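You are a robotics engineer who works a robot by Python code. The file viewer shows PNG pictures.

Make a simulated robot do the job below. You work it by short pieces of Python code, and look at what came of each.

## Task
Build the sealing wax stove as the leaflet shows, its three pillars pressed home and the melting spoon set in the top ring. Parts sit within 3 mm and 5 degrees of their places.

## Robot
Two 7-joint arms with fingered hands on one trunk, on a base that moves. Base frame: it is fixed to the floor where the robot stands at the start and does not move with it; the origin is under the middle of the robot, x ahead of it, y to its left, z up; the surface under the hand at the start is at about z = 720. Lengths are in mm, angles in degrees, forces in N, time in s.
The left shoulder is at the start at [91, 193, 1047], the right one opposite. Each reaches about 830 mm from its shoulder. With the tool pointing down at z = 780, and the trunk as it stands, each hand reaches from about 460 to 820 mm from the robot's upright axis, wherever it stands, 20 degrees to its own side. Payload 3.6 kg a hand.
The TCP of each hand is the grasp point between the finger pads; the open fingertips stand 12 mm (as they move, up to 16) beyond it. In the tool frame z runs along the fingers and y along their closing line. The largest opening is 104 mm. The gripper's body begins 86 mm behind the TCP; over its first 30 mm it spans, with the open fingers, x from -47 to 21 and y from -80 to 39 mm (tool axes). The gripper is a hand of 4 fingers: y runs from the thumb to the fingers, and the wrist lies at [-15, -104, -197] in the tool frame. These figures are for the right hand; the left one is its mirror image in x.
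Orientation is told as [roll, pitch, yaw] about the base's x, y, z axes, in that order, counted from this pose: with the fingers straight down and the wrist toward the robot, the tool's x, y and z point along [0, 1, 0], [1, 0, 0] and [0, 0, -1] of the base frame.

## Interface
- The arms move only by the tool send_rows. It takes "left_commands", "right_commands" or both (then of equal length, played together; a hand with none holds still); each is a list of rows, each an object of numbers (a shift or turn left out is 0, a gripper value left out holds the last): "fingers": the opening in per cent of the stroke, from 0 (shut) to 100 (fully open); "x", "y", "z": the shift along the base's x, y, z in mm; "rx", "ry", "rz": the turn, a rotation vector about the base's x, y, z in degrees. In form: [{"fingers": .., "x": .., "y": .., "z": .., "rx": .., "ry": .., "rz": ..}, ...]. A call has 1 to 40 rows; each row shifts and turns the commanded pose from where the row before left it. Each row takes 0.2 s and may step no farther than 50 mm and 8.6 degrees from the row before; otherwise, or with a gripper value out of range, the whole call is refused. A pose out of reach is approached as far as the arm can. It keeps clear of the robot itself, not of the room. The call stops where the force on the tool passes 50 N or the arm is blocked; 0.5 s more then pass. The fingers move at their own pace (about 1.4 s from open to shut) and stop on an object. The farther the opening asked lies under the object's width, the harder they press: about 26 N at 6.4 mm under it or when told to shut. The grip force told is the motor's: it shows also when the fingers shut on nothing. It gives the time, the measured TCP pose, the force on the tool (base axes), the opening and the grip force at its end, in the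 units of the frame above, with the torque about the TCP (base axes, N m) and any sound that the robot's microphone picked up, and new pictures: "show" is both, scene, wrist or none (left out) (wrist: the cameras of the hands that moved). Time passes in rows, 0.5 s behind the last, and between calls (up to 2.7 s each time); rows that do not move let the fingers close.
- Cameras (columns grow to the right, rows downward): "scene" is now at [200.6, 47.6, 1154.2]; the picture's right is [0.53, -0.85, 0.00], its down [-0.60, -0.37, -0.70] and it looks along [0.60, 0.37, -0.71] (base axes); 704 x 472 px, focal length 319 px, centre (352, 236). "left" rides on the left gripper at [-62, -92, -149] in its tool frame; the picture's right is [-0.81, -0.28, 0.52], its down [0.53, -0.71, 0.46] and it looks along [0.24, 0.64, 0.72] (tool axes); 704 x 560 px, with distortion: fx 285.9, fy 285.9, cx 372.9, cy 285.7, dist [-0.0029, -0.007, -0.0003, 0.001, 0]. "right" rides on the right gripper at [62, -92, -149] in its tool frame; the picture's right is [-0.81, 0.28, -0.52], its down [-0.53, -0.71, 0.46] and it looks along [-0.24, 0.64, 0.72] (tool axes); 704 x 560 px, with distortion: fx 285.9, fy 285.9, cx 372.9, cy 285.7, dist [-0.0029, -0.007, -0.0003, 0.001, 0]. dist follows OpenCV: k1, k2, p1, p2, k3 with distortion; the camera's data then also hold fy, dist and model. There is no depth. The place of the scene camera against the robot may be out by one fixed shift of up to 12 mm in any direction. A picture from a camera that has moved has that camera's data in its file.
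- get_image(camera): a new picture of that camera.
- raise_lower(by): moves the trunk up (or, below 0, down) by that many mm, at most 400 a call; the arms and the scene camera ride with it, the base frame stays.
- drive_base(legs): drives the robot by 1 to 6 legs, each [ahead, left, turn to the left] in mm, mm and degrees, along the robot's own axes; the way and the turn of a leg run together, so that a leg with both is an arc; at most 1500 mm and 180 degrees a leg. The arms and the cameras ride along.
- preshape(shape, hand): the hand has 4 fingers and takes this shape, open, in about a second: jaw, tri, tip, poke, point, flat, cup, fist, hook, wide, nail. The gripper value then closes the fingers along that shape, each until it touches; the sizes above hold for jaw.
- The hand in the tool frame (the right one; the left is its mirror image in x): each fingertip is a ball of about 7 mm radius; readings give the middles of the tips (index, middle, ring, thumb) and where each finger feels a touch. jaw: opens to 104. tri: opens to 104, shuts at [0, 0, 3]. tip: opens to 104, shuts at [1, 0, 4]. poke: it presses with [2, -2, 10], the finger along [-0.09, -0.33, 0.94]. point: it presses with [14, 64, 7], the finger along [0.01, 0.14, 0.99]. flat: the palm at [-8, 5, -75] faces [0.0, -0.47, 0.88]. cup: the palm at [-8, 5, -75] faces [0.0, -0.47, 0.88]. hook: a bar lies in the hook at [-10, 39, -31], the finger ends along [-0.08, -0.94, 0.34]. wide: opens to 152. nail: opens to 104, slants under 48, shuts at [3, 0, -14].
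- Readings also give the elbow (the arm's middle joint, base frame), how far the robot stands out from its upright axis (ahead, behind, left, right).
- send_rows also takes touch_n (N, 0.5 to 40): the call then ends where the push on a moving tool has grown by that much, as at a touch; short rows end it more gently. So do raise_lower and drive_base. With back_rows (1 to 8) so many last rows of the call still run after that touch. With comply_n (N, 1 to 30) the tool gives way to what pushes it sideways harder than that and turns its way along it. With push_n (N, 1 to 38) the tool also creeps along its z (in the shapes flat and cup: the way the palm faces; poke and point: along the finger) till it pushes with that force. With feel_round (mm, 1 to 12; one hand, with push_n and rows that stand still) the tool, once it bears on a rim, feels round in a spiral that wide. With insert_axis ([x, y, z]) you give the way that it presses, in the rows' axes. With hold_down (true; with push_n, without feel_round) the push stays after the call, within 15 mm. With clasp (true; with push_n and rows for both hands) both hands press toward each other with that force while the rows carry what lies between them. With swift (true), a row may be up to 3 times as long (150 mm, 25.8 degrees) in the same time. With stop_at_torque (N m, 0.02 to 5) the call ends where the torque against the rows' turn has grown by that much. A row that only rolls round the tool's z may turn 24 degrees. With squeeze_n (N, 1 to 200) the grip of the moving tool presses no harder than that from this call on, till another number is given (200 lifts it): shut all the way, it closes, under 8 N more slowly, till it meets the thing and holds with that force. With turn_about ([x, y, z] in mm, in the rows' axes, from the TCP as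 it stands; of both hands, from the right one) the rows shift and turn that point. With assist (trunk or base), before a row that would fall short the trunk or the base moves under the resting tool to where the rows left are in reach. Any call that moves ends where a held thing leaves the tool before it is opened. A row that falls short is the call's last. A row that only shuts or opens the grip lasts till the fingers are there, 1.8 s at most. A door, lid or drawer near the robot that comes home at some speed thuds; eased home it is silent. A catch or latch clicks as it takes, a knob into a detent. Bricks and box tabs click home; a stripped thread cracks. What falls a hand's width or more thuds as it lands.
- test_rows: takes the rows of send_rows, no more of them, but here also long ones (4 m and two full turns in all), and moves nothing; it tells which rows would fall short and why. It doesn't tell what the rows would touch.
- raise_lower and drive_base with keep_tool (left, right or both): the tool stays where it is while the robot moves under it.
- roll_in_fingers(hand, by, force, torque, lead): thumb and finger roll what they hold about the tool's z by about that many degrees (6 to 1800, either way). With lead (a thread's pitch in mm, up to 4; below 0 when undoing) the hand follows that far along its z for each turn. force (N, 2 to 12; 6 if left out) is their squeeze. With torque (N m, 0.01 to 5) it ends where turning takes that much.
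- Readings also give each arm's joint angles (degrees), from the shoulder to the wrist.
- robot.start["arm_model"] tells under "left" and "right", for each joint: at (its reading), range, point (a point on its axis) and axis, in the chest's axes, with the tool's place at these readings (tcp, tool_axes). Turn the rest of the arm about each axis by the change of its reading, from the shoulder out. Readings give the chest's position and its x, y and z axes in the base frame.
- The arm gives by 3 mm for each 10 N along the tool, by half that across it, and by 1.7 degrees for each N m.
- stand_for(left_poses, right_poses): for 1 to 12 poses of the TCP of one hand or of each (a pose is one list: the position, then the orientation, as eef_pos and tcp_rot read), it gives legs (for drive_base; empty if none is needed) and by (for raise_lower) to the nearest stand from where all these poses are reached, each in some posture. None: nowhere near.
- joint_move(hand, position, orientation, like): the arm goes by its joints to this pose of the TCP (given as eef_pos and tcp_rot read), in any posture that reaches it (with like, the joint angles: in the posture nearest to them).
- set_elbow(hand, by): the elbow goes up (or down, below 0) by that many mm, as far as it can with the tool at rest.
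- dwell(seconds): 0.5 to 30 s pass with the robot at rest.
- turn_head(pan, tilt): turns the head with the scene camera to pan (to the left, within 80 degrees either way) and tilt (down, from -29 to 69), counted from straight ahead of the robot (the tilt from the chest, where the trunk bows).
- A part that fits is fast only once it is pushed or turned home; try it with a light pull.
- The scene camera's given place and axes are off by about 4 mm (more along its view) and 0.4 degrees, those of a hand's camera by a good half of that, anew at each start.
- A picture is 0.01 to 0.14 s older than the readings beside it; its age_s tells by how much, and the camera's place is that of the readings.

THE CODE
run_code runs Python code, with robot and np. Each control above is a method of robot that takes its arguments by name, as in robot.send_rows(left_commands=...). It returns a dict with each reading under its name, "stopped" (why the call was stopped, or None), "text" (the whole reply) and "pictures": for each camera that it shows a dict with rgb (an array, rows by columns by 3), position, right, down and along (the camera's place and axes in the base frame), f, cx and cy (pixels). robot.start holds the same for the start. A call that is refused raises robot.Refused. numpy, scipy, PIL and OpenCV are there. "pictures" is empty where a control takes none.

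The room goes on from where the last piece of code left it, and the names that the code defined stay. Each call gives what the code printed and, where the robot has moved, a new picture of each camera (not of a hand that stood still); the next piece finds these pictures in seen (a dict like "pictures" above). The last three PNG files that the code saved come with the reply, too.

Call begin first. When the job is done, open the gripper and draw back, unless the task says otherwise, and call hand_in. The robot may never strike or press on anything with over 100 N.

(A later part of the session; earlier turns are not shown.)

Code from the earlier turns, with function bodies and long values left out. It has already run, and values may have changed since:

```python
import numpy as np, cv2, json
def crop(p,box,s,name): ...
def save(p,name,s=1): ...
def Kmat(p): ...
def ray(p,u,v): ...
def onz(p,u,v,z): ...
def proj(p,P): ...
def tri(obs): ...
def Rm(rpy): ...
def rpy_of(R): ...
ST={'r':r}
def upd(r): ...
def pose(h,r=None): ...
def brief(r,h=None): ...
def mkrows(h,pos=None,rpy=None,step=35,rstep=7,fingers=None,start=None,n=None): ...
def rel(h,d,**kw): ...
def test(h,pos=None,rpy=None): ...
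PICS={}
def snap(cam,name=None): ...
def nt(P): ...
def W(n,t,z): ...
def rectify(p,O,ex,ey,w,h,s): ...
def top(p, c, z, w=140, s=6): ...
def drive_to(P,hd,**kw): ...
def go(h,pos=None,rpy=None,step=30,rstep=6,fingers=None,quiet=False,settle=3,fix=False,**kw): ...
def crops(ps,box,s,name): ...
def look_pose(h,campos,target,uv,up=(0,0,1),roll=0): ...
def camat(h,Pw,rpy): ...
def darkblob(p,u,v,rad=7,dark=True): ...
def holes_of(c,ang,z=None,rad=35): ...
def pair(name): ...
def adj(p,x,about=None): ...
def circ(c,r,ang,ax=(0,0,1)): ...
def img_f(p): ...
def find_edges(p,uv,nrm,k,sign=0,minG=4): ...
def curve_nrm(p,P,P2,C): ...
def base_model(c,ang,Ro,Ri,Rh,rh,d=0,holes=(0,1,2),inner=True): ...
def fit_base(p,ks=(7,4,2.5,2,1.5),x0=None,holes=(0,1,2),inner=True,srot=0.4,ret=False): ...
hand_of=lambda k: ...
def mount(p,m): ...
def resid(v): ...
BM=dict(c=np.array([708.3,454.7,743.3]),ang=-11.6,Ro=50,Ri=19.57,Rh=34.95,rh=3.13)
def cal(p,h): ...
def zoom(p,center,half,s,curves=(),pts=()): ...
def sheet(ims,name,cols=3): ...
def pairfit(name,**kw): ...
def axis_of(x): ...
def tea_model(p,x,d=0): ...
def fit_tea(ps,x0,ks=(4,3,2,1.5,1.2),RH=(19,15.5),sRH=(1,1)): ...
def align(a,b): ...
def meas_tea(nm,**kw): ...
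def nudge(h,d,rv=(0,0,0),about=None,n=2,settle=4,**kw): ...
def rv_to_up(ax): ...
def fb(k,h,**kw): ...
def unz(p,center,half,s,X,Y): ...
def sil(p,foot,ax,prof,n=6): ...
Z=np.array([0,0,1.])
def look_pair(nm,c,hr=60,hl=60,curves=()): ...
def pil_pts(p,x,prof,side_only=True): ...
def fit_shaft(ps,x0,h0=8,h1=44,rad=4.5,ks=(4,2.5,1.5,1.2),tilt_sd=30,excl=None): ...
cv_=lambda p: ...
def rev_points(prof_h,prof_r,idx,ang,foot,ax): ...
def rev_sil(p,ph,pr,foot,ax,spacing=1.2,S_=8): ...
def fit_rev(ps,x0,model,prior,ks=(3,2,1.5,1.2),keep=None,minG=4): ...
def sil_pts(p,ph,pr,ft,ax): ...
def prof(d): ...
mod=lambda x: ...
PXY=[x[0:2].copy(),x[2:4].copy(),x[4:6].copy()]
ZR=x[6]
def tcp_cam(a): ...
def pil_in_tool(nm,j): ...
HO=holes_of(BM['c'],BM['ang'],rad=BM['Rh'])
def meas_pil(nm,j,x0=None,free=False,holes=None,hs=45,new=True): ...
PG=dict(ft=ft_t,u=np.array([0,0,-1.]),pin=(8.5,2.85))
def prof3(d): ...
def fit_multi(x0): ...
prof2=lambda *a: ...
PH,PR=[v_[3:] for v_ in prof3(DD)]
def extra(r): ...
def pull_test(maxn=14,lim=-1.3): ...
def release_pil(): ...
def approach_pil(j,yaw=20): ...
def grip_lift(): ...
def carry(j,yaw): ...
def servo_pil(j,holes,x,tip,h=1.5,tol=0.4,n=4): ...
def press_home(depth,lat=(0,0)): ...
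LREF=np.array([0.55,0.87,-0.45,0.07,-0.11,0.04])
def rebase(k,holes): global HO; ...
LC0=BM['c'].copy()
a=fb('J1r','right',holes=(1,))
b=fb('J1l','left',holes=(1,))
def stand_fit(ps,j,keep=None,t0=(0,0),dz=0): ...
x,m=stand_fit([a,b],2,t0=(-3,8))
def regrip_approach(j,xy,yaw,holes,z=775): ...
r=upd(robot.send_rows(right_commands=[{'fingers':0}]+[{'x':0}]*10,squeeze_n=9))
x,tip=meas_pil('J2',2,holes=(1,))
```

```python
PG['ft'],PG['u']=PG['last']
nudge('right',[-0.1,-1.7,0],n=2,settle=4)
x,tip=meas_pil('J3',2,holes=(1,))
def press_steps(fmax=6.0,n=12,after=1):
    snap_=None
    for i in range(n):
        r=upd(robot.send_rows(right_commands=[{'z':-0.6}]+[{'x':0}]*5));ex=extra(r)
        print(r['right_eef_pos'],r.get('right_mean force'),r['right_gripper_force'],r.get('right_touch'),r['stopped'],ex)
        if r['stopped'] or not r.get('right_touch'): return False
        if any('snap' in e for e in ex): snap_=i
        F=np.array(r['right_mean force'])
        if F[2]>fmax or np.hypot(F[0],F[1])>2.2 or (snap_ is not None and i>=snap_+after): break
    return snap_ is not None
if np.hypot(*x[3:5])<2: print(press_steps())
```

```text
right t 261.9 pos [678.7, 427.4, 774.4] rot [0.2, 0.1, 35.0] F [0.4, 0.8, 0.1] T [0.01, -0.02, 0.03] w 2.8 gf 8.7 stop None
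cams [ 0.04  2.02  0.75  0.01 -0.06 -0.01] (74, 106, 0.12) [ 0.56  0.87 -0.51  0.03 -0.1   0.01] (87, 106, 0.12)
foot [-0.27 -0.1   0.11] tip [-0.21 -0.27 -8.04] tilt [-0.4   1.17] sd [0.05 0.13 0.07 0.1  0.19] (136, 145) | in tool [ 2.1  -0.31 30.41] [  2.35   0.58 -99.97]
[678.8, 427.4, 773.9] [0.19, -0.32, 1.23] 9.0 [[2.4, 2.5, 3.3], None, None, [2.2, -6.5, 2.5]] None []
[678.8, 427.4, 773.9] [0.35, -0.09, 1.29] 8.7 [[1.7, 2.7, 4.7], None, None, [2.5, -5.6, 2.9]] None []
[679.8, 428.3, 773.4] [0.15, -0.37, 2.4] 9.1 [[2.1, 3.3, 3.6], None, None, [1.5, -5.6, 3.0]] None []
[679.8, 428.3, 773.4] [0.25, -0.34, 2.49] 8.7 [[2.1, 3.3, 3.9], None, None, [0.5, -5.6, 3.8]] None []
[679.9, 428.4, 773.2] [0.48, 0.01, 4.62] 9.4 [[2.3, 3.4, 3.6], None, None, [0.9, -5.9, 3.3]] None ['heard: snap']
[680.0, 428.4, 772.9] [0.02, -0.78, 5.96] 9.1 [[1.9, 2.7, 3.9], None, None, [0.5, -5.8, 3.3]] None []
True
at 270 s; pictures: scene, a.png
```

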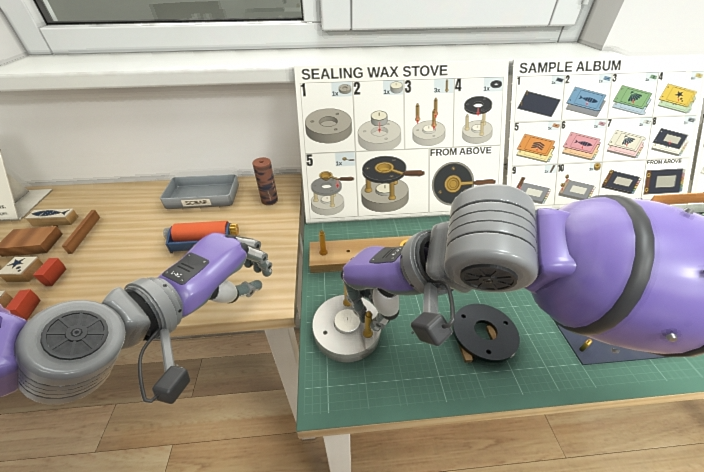

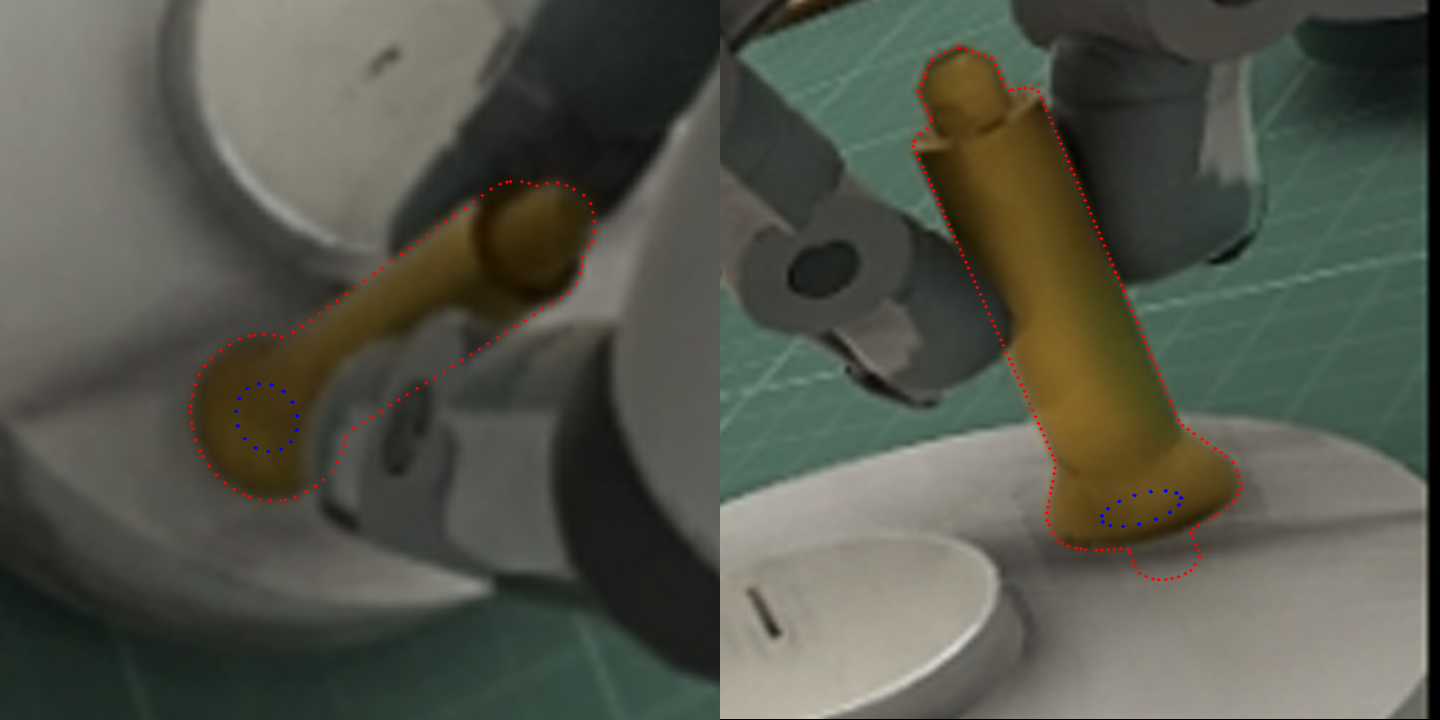

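```python
F=pull_test(lim=-1.1)
assert F<-1.0
release_pil()
pair('K0');print(fb('K0l','left',holes=(1,))['x'])
```

```text
[680.0, 428.4, 773.3] [0.21, -0.33, 3.56] []
[679.6, 428.5, 773.4] [1.73, -0.73, 2.93] []
[679.8, 428.4, 773.7] [1.08, 0.33, 1.13] []
[679.4, 428.3, 773.8] [1.35, -0.43, 0.5] []
[679.6, 428.3, 773.8] [1.23, -0.45, -0.11] []
[680.2, 429.2, 773.9] [0.62, 0.05, 0.19] []
[680.7, 428.6, 774.9] [0.35, -0.03, -0.58] []
[680.5, 428.7, 775.3] [0.35, 0.04, -1.58] []
[0.24, 0.32, -0.92] []
right t 285.1 pos [679.5, 429.2, 774.8] rot [0.2, 0.1, 35.0] F [-0.3, 0.1, 0.3] T [0.02, 0.03, 0.04] w 23.1 gf 0.0 stop None
[]
right t 287.2 pos [678.2, 428.5, 823.6] rot [0.2, 0.1, 35.0] F [0.5, -0.1, 0.4] T [-0.06, 0.0, 0.02] w 23.1 gf 0.0 stop None
[ 0.84  1.27 -0.56  0.01 -0.1  -0.17]
at 288 s; pictures: scene, right
```

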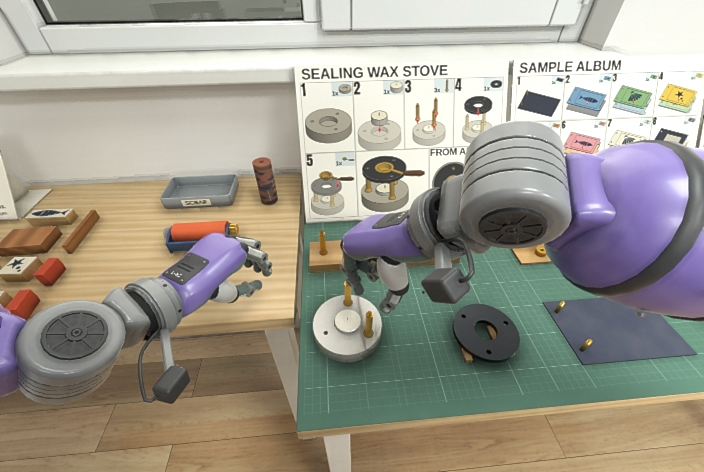

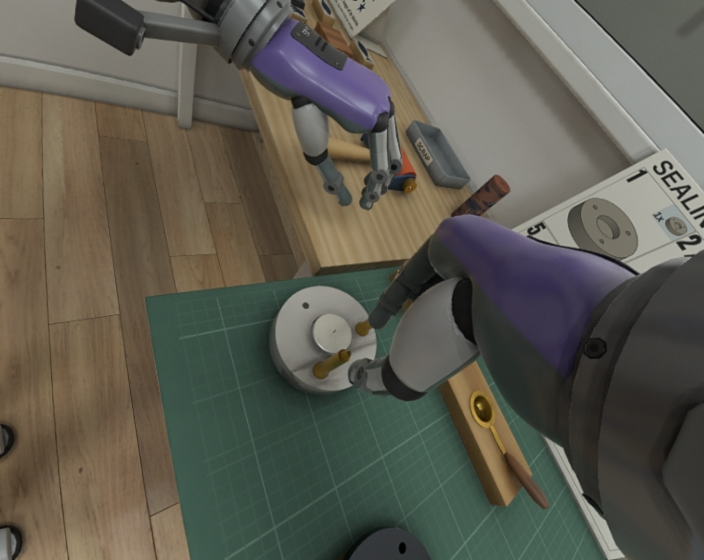

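```python
LOBS=(pose('left')[0].copy(),np.array(ST['r']['left_tcp_rot']))
rel('left',[-10,30,0],step=10)
def pil_in_tool(nm,j):
    a=cal(PICS[nm+'r'],'right')
    x,sd,q=fit_rev([a],PXY[j],lambda x:[(PH,PR,np.r_[x,ZR],Z)],lambda x:(x-PXY[j])/3,ks=(4,3,2,1.5,1.2))
    t,R=tcp_cam(a);o=R.T@(np.r_[x,t[2]-4]-t);print('pillar',x,q,'tcp',t,'in tool',o)
    return o,R
_=approach_pil(0)
```

```text
left t 289.2 pos [767.8, 596.0, 791.7] rot [-0.3, -35.2, -42.0] F [0.1, -1.2, -0.4] T [-0.02, 0.01, 0.02] w 7.2 gf 0.0 stop None
right t 295.0 pos [858.1, 456.0, 780.4] rot [-0.2, -0.1, 20.3] F [1.0, -0.1, -0.4] T [-0.01, 0.0, 0.0] w 23.1 gf 0.0 stop None
pillar [857.12 459.25] (74, 99) tcp [858.6  456.32 779.04] in tool [ 3.27 -0.39  3.98]
right t 296.8 pos [857.6, 459.4, 779.3] rot [-0.3, -0.1, 20.3] F [0.1, 0.1, -0.6] T [-0.01, 0.04, 0.02] w 23.1 gf 0.0 stop None
pillar [857.61 459.56] (91, 102) tcp [858.17 459.42 779.42] in tool [ 0.34 -0.5   4.  ]
at 298 s; pictures: scene, right, left, a.png
```

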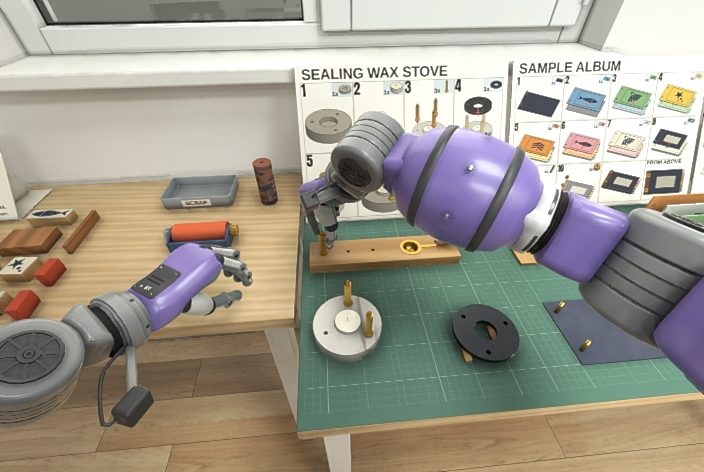

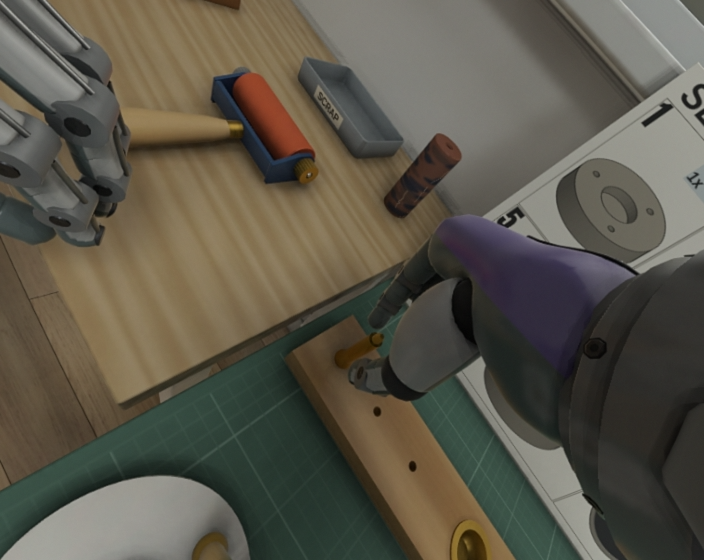

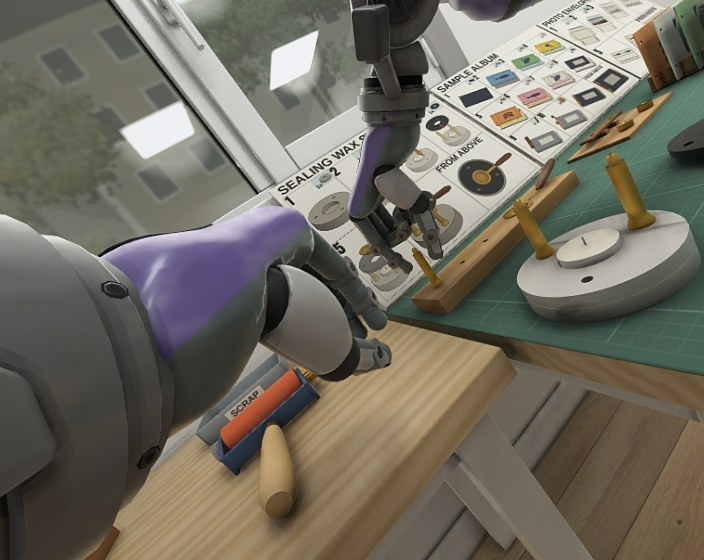

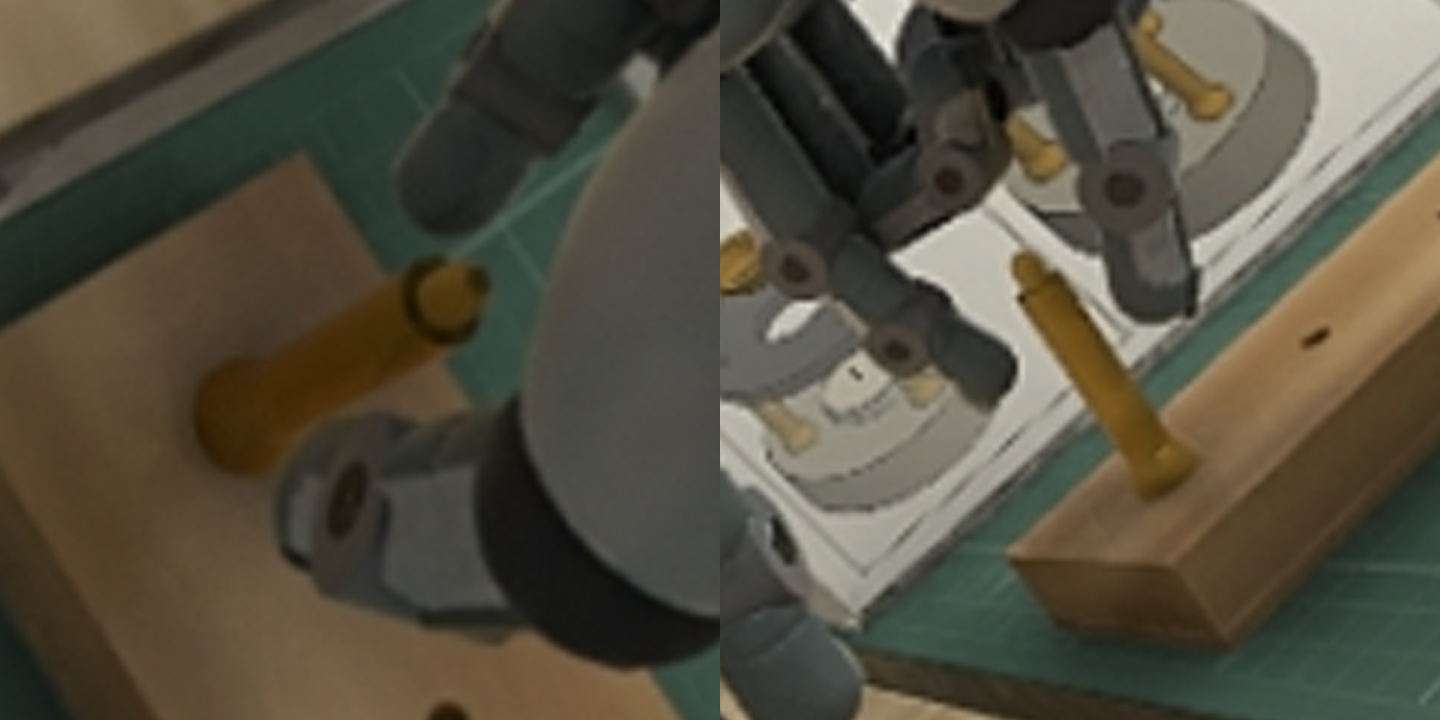

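```python
def grip_lift(sq=10):
    r=upd(robot.send_rows(right_commands=[{'fingers':0}]+[{'x':0}]*10,squeeze_n=sq))
    brief(r,'right');print(r['right_fingertips'],r.get('right_touch'),r.get('right_mean force'))
    tc=r.get('right_touch')
    assert tc and tc[0] and tc[3] and abs(tc[0][0]-tc[3][0])<2.5
    r=upd(robot.send_rows(right_commands=[{'z':1.5}]*10+[{'z':3}]*5+[{'x':0}]*3,touch_n=6))
    brief(r,'right');print(r['right_fingertips'],r.get('right_touch'),r.get('right_mean force'))
    assert not r['stopped'] and r['right_gripper_force']>6
BM['c']=BM['c']-[0.29,0.40,0];BM['ang']+=0.2;HO=holes_of(BM['c'],BM['ang'],rad=BM['Rh'])
grip_lift();carry(1,28)
x,tip=meas_pil('M0',1,holes=(1,))
```

```text
right t 301.0 pos [857.7, 459.3, 779.2] rot [-0.3, -0.1, 20.3] F [0.4, 0.0, -0.9] T [0.03, -0.04, 0.0] w 3.2 gf 4.8 stop None
[[0.7, 7.7, 5.3], [-9.7, -2.0, -55.8], [-24.9, -5.5, -62.5], [-0.4, -12.1, 2.6]] [[2.0, 4.0, 4.7], None, None, [2.4, -6.2, 3.4]] [0.07, 0.1, 0.08]
right t 304.8 pos [857.6, 460.1, 808.9] rot [-0.3, -0.1, 20.3] F [0.4, 0.0, -0.9] T [-0.02, -0.01, 0.0] w 3.1 gf 4.3 stop None
[[0.7, 7.7, 5.3], [-9.7, -2.0, -55.8], [-24.9, -5.5, -62.5], [-0.4, -12.1, 2.6]] [[1.3, 3.9, 4.2], None, None, [1.6, -5.0, 2.9]] [0.29, -0.33, -0.46]
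Traceback (most recent call last):
  File "code64", line 11, in <module>
    grip_lift();carry(1,28)
    ~~~~~~~~~^^
  File "code64", line 9, in grip_lift
    assert not r['stopped'] and r['right_gripper_force']>6
           ^^^^^^^^^^^^^^^^^^^^^^^^^^^^^^^^^^^^^^^^^^^^^^^
AssertionError
at 305 s; pictures: scene, right
```

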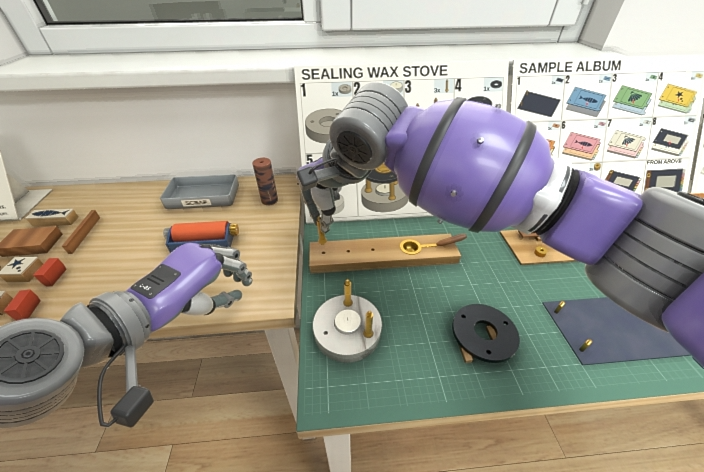

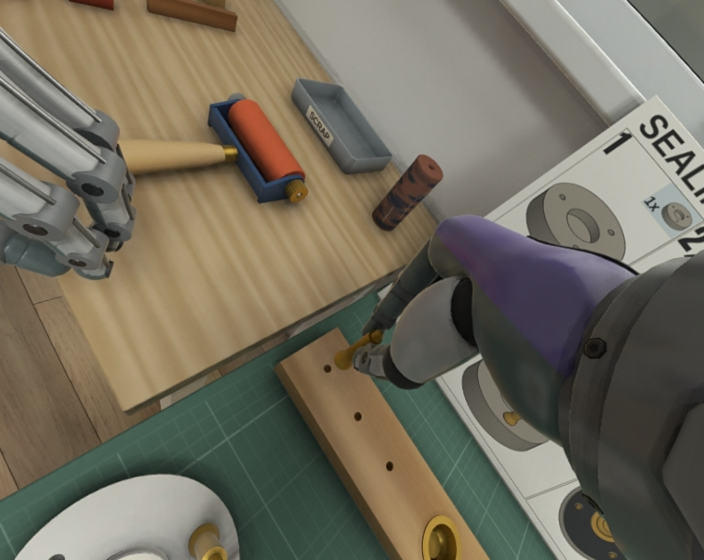

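```python
r=upd(robot.dwell(seconds=1));brief(r,'right');print(r.get('right_touch'))
carry(1,28);print(ST['r'].get('right_touch'))
x,tip=meas_pil('M0',1,holes=(1,))
```

```text
right t 305.8 pos [857.6, 460.1, 808.8] rot [-0.3, -0.1, 20.3] F [0.1, -0.1, -0.1] T [-0.01, 0.01, 0.02] w 3.2 gf 4.3 stop None
[[1.7, 3.8, 3.8], None, None, [1.5, -5.9, 3.2]]
right t 312.8 pos [697.3, 490.1, 795.5] rot [0.6, -3.0, 27.8] F [0.2, -0.1, -0.3] T [0.01, -0.01, 0.01] w 3.2 gf 5.1 stop None
[[1.6, 3.5, 4.1], None, None, [2.4, -5.9, 2.8]]
cams [ 0.1  -0.05 -0.49 -0.01 -0.08 -0.04] (76, 106, 0.17) [ 0.98  1.4   0.32 -0.04 -0.01  0.  ] (94, 106, 0.14)
foot [ 0.26  3.2  13.64] tip [0.25 3.13 5.5 ] tilt [0.09 0.55] sd [0.04 0.06 0.06 0.1  0.12] (165, 184) | in tool [ 0.98 -2.16 37.43] [  1.87   6.2  -99.8 ]
at 313 s; pictures: scene, right, a.png
```

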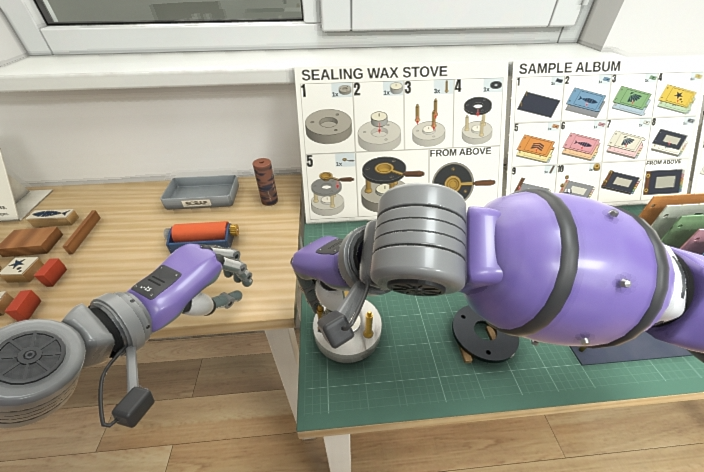

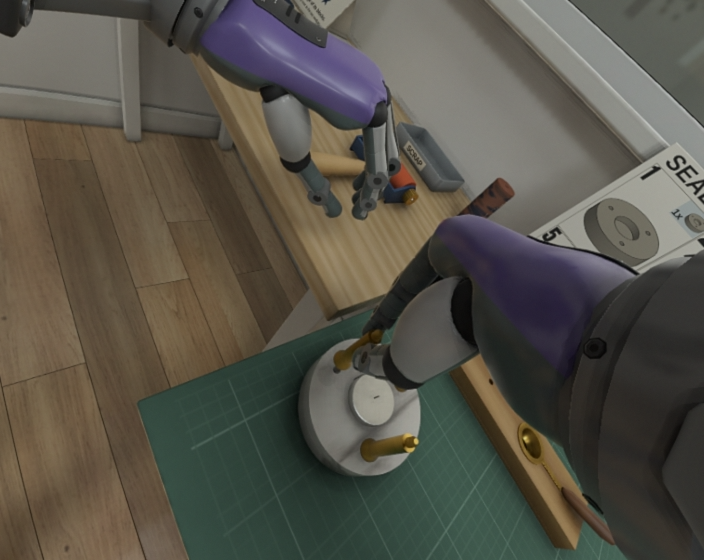

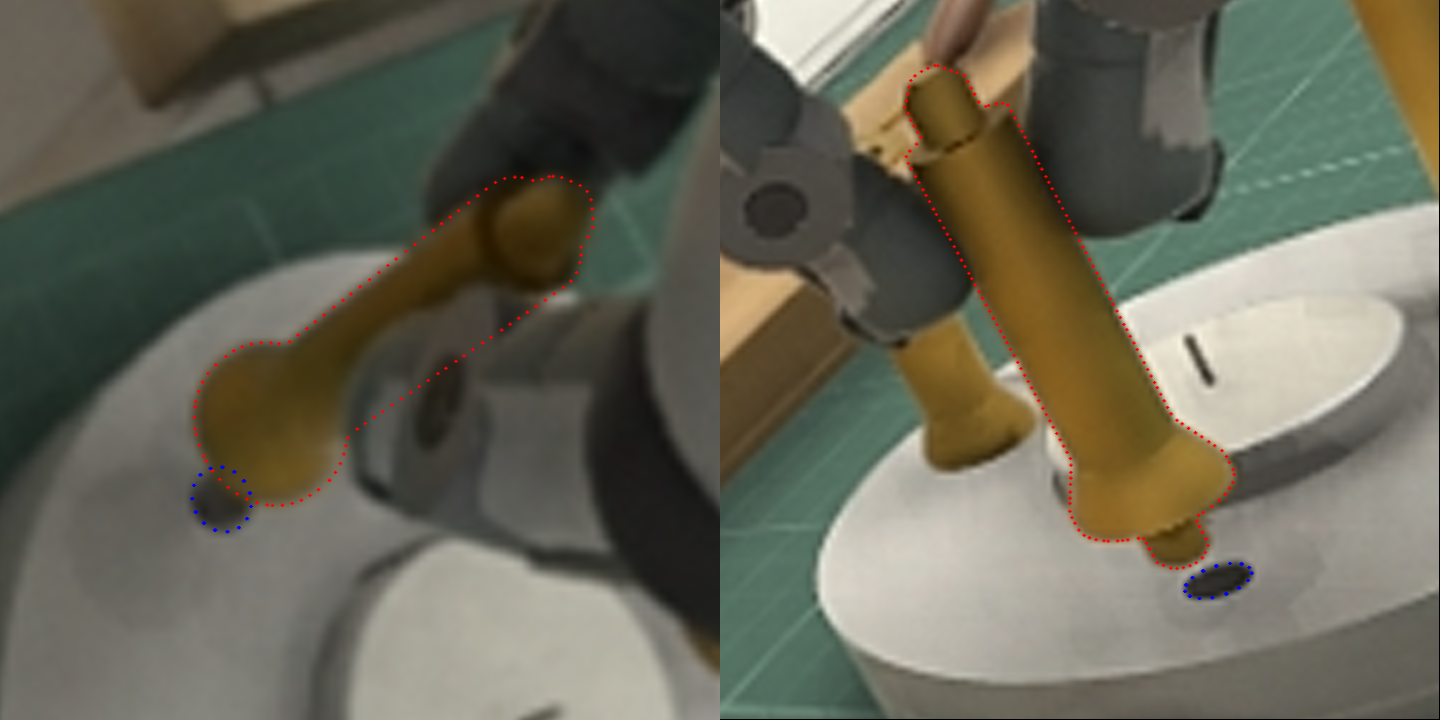

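```python
x,tip=servo_pil(1,(1,),x,tip,h=2.5,tol=0.6,n=3)
PG['ft'],PG['u']=PG['last'];e=HO[1]-tip
if np.hypot(*e[:2])<0.8:
    n=int(round((-e[2]+1.5)/0.6))
    r=upd(robot.send_rows(right_commands=[{'z':-0.6,'x':e[0]*.5/n,'y':e[1]*.5/n}]*n+[{'x':0}]*3,touch_n=2.5));brief(r,'right');print(extra(r))
    x,tip=meas_pil('M1',1,holes=(1,))
```

```text
right t 314.8 pos [698.0, 487.4, 791.8] rot [0.6, -3.0, 27.8] F [0.6, 0.1, -1.6] T [0.02, 0.05, 0.0] w 5.0 gf 4.6 stop None
cams [-0.3   0.47 -0.55  0.03  0.02 -0.05] (80, 106, 0.22) [ 0.96  1.4   0.34 -0.04 -0.01 -0.01] (94, 106, 0.14)
foot [ 1.89  0.02 11.44] tip [2.15 0.09 3.3 ] tilt [-1.88 -0.5 ] sd [0.04 0.06 0.05 0.1  0.12] (171, 192) | in tool [ 0.94 -1.84 37.07] [  1.94   2.21 -99.96]
right t 316.8 pos [696.1, 487.5, 793.2] rot [1.1, -1.4, 27.7] F [-0.1, 0.7, -0.2] T [0.01, 0.02, -0.01] w 4.5 gf 4.8 stop None
cams [-0.62  0.2  -0.97 -0.02 -0.02 -0.08] (76, 106, 0.17) [ 0.98  1.37  0.33 -0.04 -0.02  0.01] (94, 106, 0.14)
foot [-1.05  0.   12.37] tip [-1.07 -0.04  4.22] tilt [0.2  0.33] sd [0.05 0.06 0.06 0.11 0.13] (161, 185) | in tool [ 1.01 -1.77 36.94] [  2.16   3.27 -99.93]
right t 318.8 pos [697.0, 488.3, 790.8] rot [1.1, -1.4, 27.7] F [-0.3, 0.2, -0.4] T [0.0, -0.04, 0.03] w 4.6 gf 4.0 stop None
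cams [ 0.03 -0.06 -0.64 -0.01 -0.08 -0.41] (76, 106, 0.14) [ 0.96  1.4   0.35 -0.03 -0.01 -0.03] (92, 106, 0.14)
foot [ 0.08  1.16 10.28] tip [0.05 1.16 2.13] tilt [0.24 0.04] sd [0.05 0.06 0.05 0.09 0.12] (165, 184) | in tool [ 1.58 -1.79 37.06] [  1.74   2.94 -99.93]
at 319 s; pictures: scene, right, a.png
```

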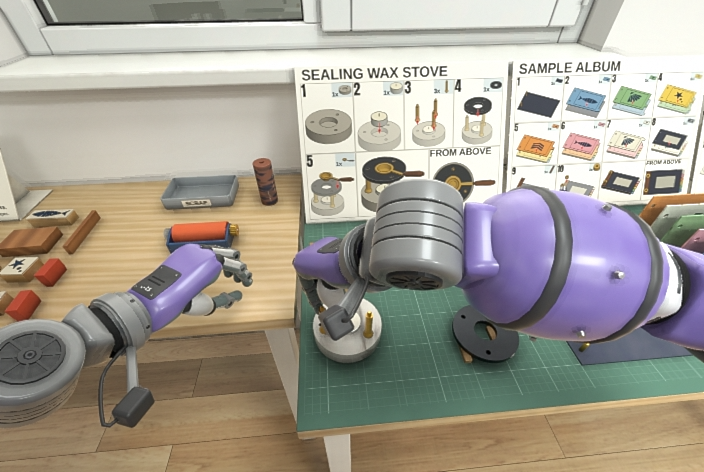

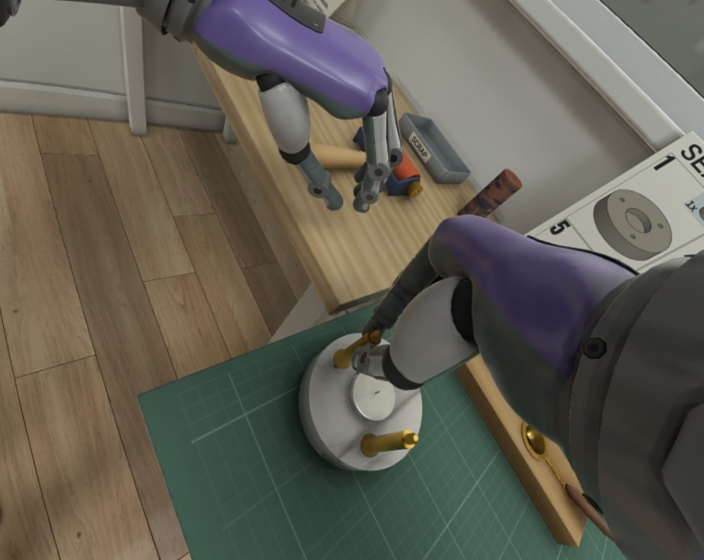

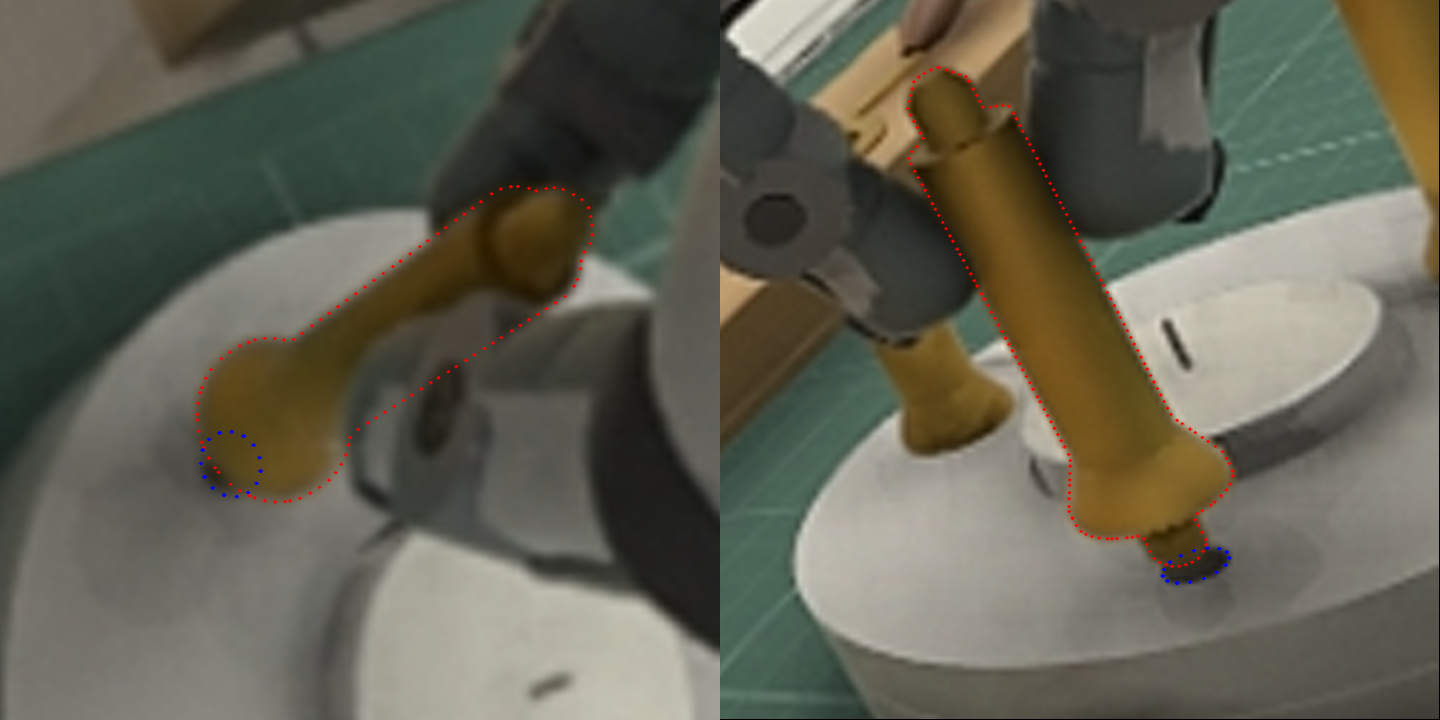

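```python
r=upd(robot.send_rows(right_commands=[{'y':-0.8,'z':-0.3},{'x':0}]+[{'z':-0.55}]*6+[{'x':0}]*3,touch_n=2.2));brief(r,'right');print(extra(r))
x,tip=meas_pil('M1',1,holes=())
```

```text
right t 321.7 pos [697.4, 486.6, 786.9] rot [1.1, -1.4, 27.7] F [0.4, 0.7, -0.5] T [0.03, 0.0, 0.0] w 4.6 gf 4.6 stop None
[]
cams [-0.02  0.8  -1.23 -0.03 -0.22  0.  ] (65, 90, 0.16) [ 0.96  1.42  0.34 -0.03 -0.    0.  ] (75, 90, 0.15)
foot [0.4  0.11 6.51] tip [ 0.31  0.1  -1.63] tilt [0.61 0.04] sd [0.05 0.07 0.06 0.13 0.14] (161, 179) | in tool [ 1.52 -1.71 37.15] [  1.37   3.71 -99.92]
at 322 s; pictures: scene, right, a.png
```

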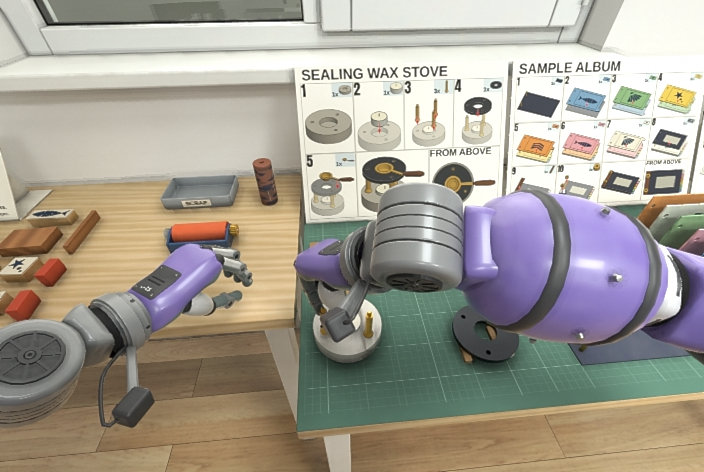

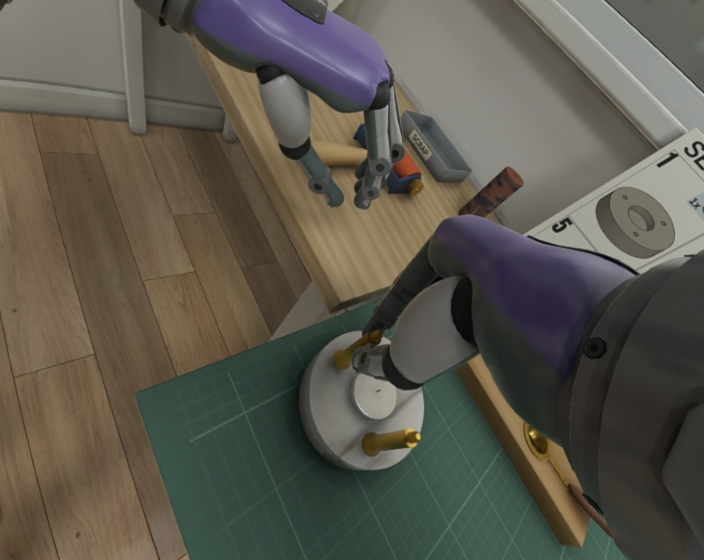

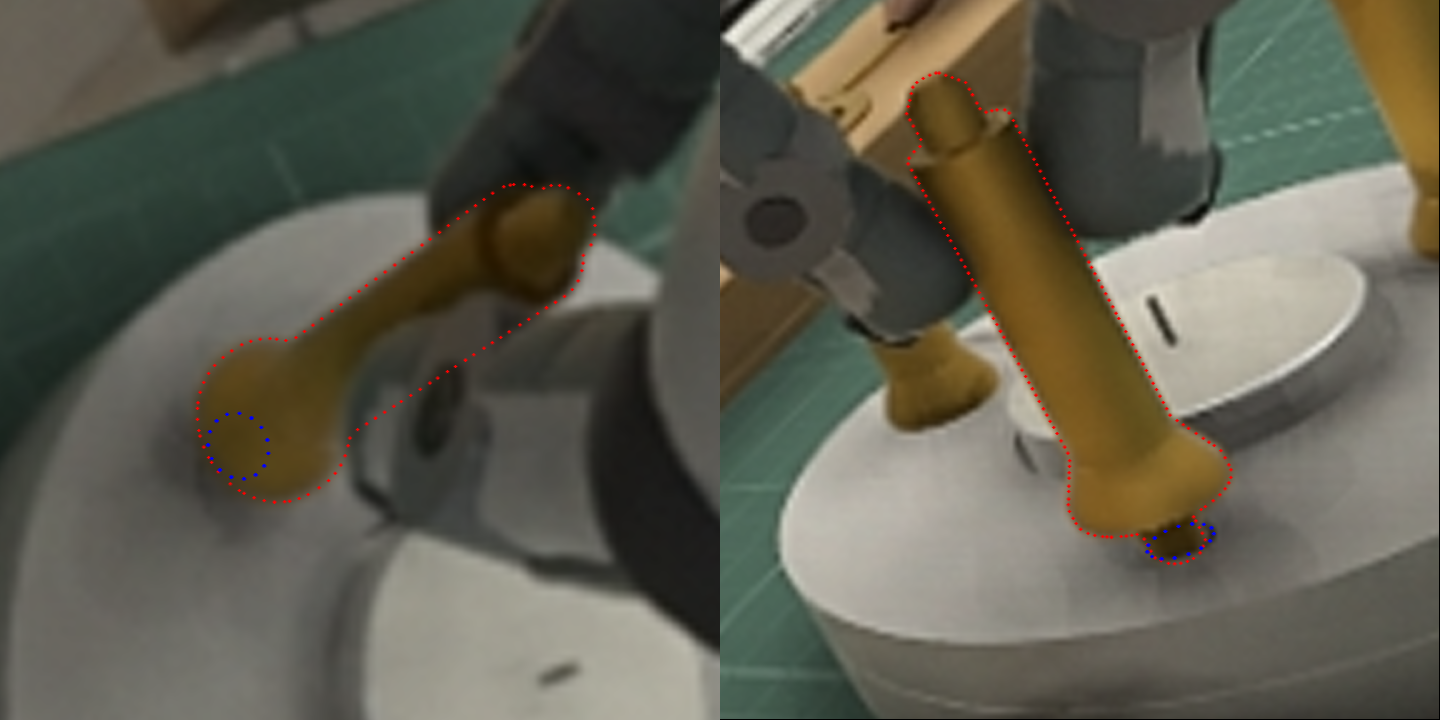

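```python
PG['ft'],PG['u']=PG['last']
r=upd(robot.send_rows(right_commands=[{'z':-0.7,'x':-0.07}]*9+[{'x':0}]*3,touch_n=2.5));brief(r,'right');print(extra(r))
x,tip=meas_pil('M2',1,holes=())
if np.hypot(*x[3:5])<2: print(press_steps())
```

```text
right t 324.8 pos [696.3, 487.7, 781.5] rot [1.1, -1.4, 27.7] F [-0.7, -0.3, -0.9] T [0.01, -0.01, 0.01] w 4.6 gf 4.3 stop None
[]
cams [-0.05  1.    0.48  0.03 -0.01  0.  ] (65, 90, 0.15) [ 0.96  1.42  0.35 -0.04 -0.01  0.  ] (70, 90, 0.16)
foot [-0.04  0.13  0.27] tip [-0.1   0.11 -7.88] tilt [0.42 0.09] sd [0.05 0.07 0.06 0.1  0.12] (148, 154) | in tool [ 1.2  -1.73 37.16] [  1.8    3.34 -99.92]
[698.0, 486.9, 781.0] [0.27, -0.19, 0.95] 4.7 [[1.6, 3.5, 3.8], None, None, [1.7, -7.1, 3.3]] None []
[695.9, 487.5, 780.6] [-0.03, -0.43, 2.07] 10.6 [[2.0, 3.3, 4.3], None, None, [1.9, -5.5, 3.5]] None ['heard: snap']
[695.9, 487.6, 780.5] [0.64, -0.87, 1.96] 4.4 [[2.3, 3.3, 3.8], None, None, [2.0, -6.0, 3.1]] None []
True
at 330 s; pictures: scene, right, a.png
```

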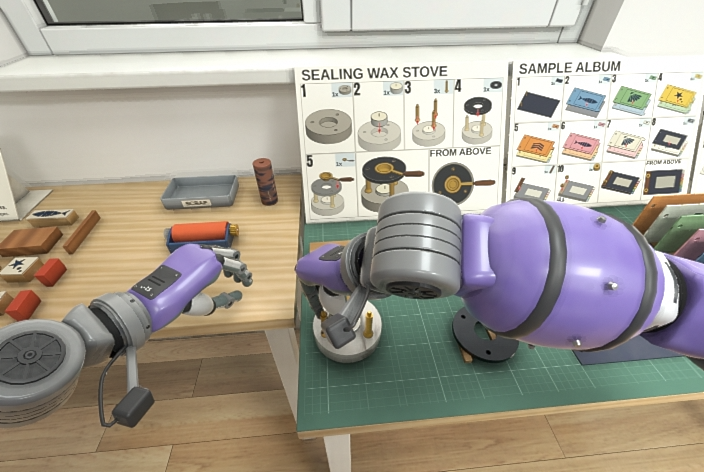

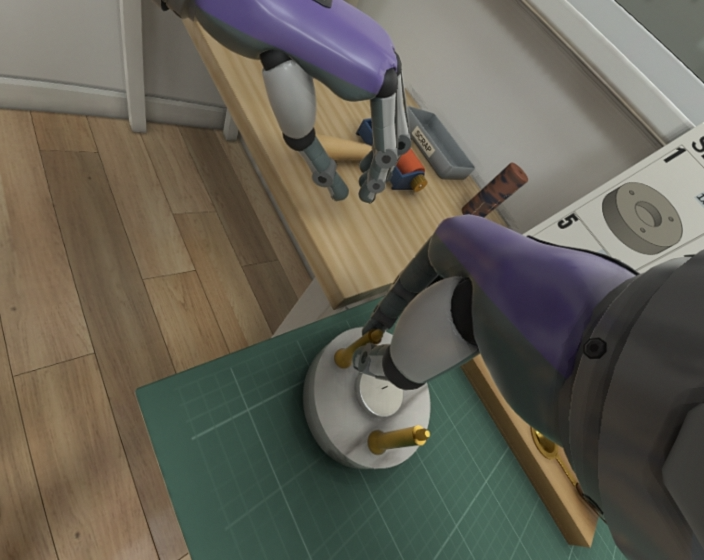

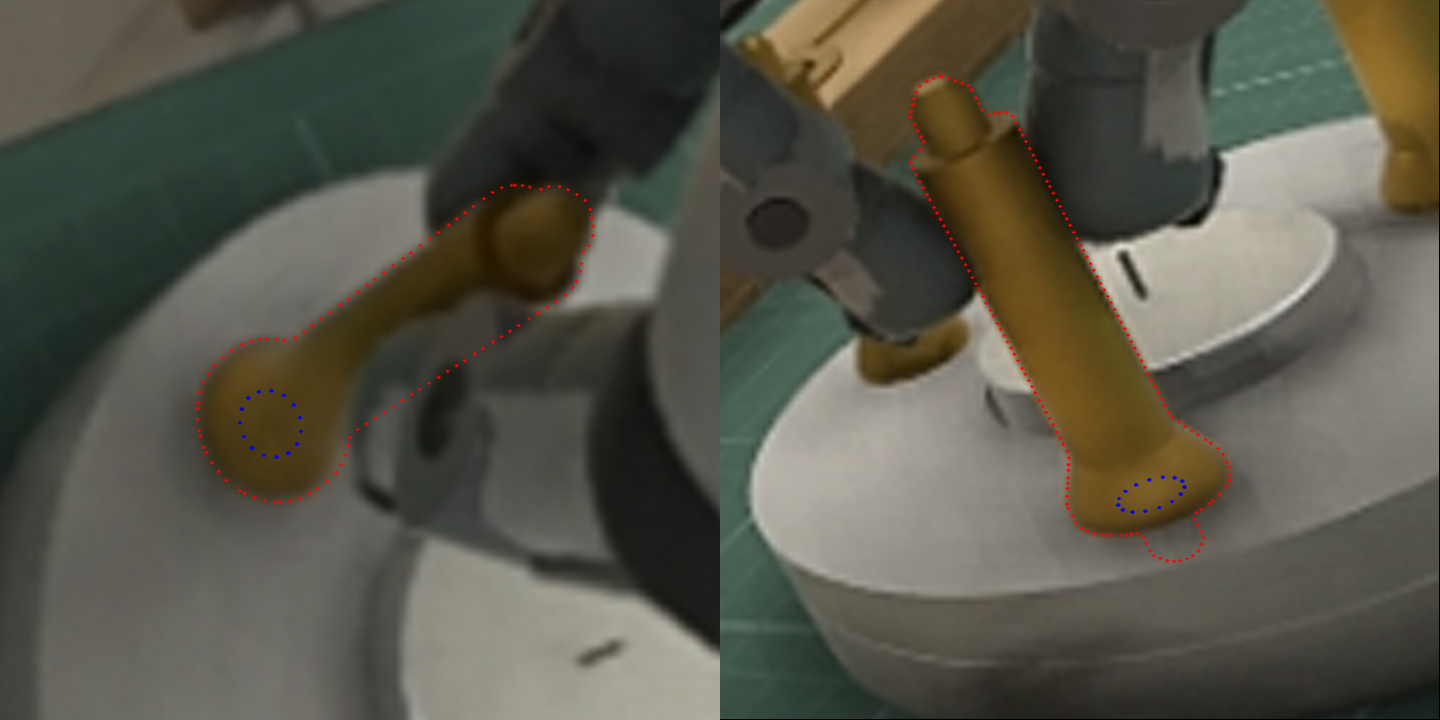

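```python
press_steps(fmax=4,n=3)
F=pull_test(lim=-1.2)
assert F<-1.0
release_pil()
```

```text
[696.5, 486.3, 778.9] [0.72, -1.0, 3.17] 9.9 [[1.9, 2.2, 3.1], None, None, [2.4, -6.7, 3.4]] None []
[696.5, 486.3, 778.9] [0.87, -1.34, 3.26] 9.9 [[1.6, 2.8, 3.5], None, None, [2.6, -6.4, 2.6]] None []
[696.5, 486.3, 778.9] [0.59, -0.85, 3.39] 10.0 [[1.8, 2.7, 4.0], None, None, [2.5, -6.6, 3.3]] None []
[696.5, 486.3, 778.9] [0.82, -1.14, 3.31] []
[696.7, 486.6, 779.2] [0.04, -2.49, 1.25] []
[696.7, 486.7, 779.2] [0.22, -2.69, 1.27] []
[696.7, 486.2, 779.4] [-0.14, -1.82, 0.84] []
[696.1, 485.7, 781.1] [0.48, -1.56, 0.15] []
[696.2, 485.7, 781.3] [-0.05, -2.03, -1.0] []
[696.9, 487.5, 780.9] [-0.06, -1.25, -2.1] []
[-0.74, -1.12, 1.37] []
right t 346.7 pos [696.3, 487.0, 779.9] rot [1.0, -1.3, 27.8] F [0.6, 0.0, 0.0] T [0.03, 0.0, -0.02] w 22.8 gf 0.0 stop None
[]
right t 348.8 pos [697.2, 486.5, 828.6] rot [1.0, -1.3, 27.8] F [0.3, -0.8, 0.6] T [0.0, 0.01, 0.02] w 22.8 gf 0.0 stop None
at 349 s; pictures: scene, right
```

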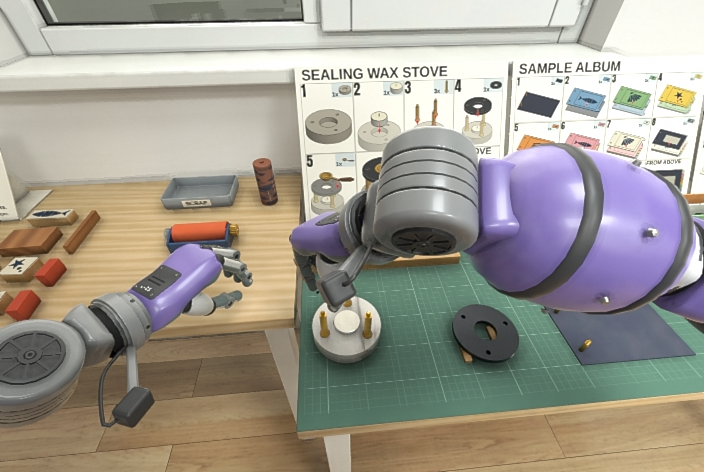

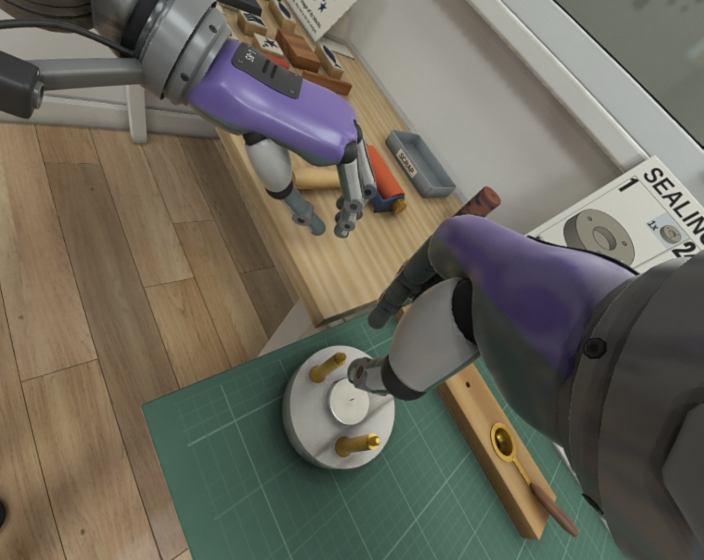

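```python
LREF=np.array([0.96,1.42,0.35,-0.04,-0.01,0.]);LC0=BM['c'].copy()
go('right',[690,420,840],[0,0,10],step=15)
pair('N0')
def fit_stove(ps,x0=None):
    """base centre xy and angle from outer circle + the three pillars, in fixed cameras"""
    x0=np.r_[BM['c'][:2],BM['ang']]
    mod=lambda x:[(PH,PR,h,Z) for h in holes_of(np.r_[x[:2],BM['c'][2]],x[2],rad=BM['Rh'])]
    return fit_rev(ps,x0,mod,lambda x:(x-x0)/5,ks=(4,2.5,1.5,1.2)),mod
b=adj(cal(PICS['N0l'],'left'),LREF,LC0);q=fit_base(b,ks=(4,2.5,1.5),srot=.02,holes=(),inner=False);print(q['x'],q['fit'])
BM['c']=BM['c']-np.r_[q['x'][:2],0]
a=fb('N0r','right',holes=());print(a['x'],a['fit'])
(xs,sd,qq),mod=fit_stove([a,b]);print(xs,BM['c'],BM['ang'],sd,qq)
BM['ang']=xs[2];HO=holes_of(BM['c'],BM['ang'],rad=BM['Rh'])
ms=[stand_fit([a,b],j)[1] for j in range(3)]
sheet([zoom(p,BM['c']+[0,0,25],h,360/h,[sil_pts(p,*m) for m in ms]) for p,h in((a,80),(b,120))],'b.png',2)
regrip_approach(0,HO[0][:2],5,(),z=777)
_=look_pair('N1',HO[0]+[0,0,25],70,90)
```

```text
right t 350.5 pos [689.1, 421.4, 843.1] rot [0.1, -0.3, 10.3] F [-0.1, -0.8, -0.3] T [0.02, -0.02, -0.02] w 22.8 gf 0.1 stop None
[ 0.21 -1.36 -0.04 -0.   -0.   -0.  ] (78, 90, 0.13)
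[ 1.54  0.17 -1.44 -0.11 -0.03 -0.  ] (85, 90, 0.12)
[703.45 455.75 -16.66] [703.47 455.67 743.3 ] -16.122424743042792 [0.02 0.03 0.02] (636, 672)
pillar 0 foot [ 0.06  0.06 -0.07] tilt [ 0.05 -0.08] [0.1  0.09 0.1  0.17 0.18] (169, 188)
pillar 1 foot [-0.06  0.07  0.1 ] tilt [0.05 0.15] [0.04 0.06 0.05 0.09 0.13] (235, 240)
pillar 2 foot [-0.05  0.02  0.03] tilt [0.02 0.25] [0.04 0.07 0.05 0.07 0.13] (235, 244)
right t 355.2 pos [739.5, 444.3, 775.8] rot [0.1, -0.2, 4.9] F [0.6, -0.7, 0.8] T [-0.02, -0.04, 0.01] w 22.8 gf 0.0 stop None
[-0.15  1.08 -0.5  -0.02 -0.11 -0.  ] (74, 90, 0.15) in tool [ 1.14 -2.24  3.99]
right t 357.0 pos [738.5, 445.1, 775.0] rot [0.1, -0.2, 4.9] F [0.5, -0.2, 0.0] T [0.01, 0.01, 0.0] w 22.8 gf 0.0 stop None
[ 0.3  -0.16 -0.21 -0.03 -0.06  0.  ] (74, 90, 0.13) in tool [ 0.42 -0.86  4.  ]
right t 358.8 pos [738.5, 443.4, 776.2] rot [0.1, -0.2, 4.9] F [-0.3, 0.3, 0.4] T [0.01, 0.02, -0.03] w 22.8 gf 0.1 stop None
[-0.64 -0.48 -0.72 -0.08 -0.05 -0.  ] (73, 90, 0.15) in tool [ 1.46 -0.46  4.  ]
at 360 s; pictures: scene, right, b.png, a.png
```

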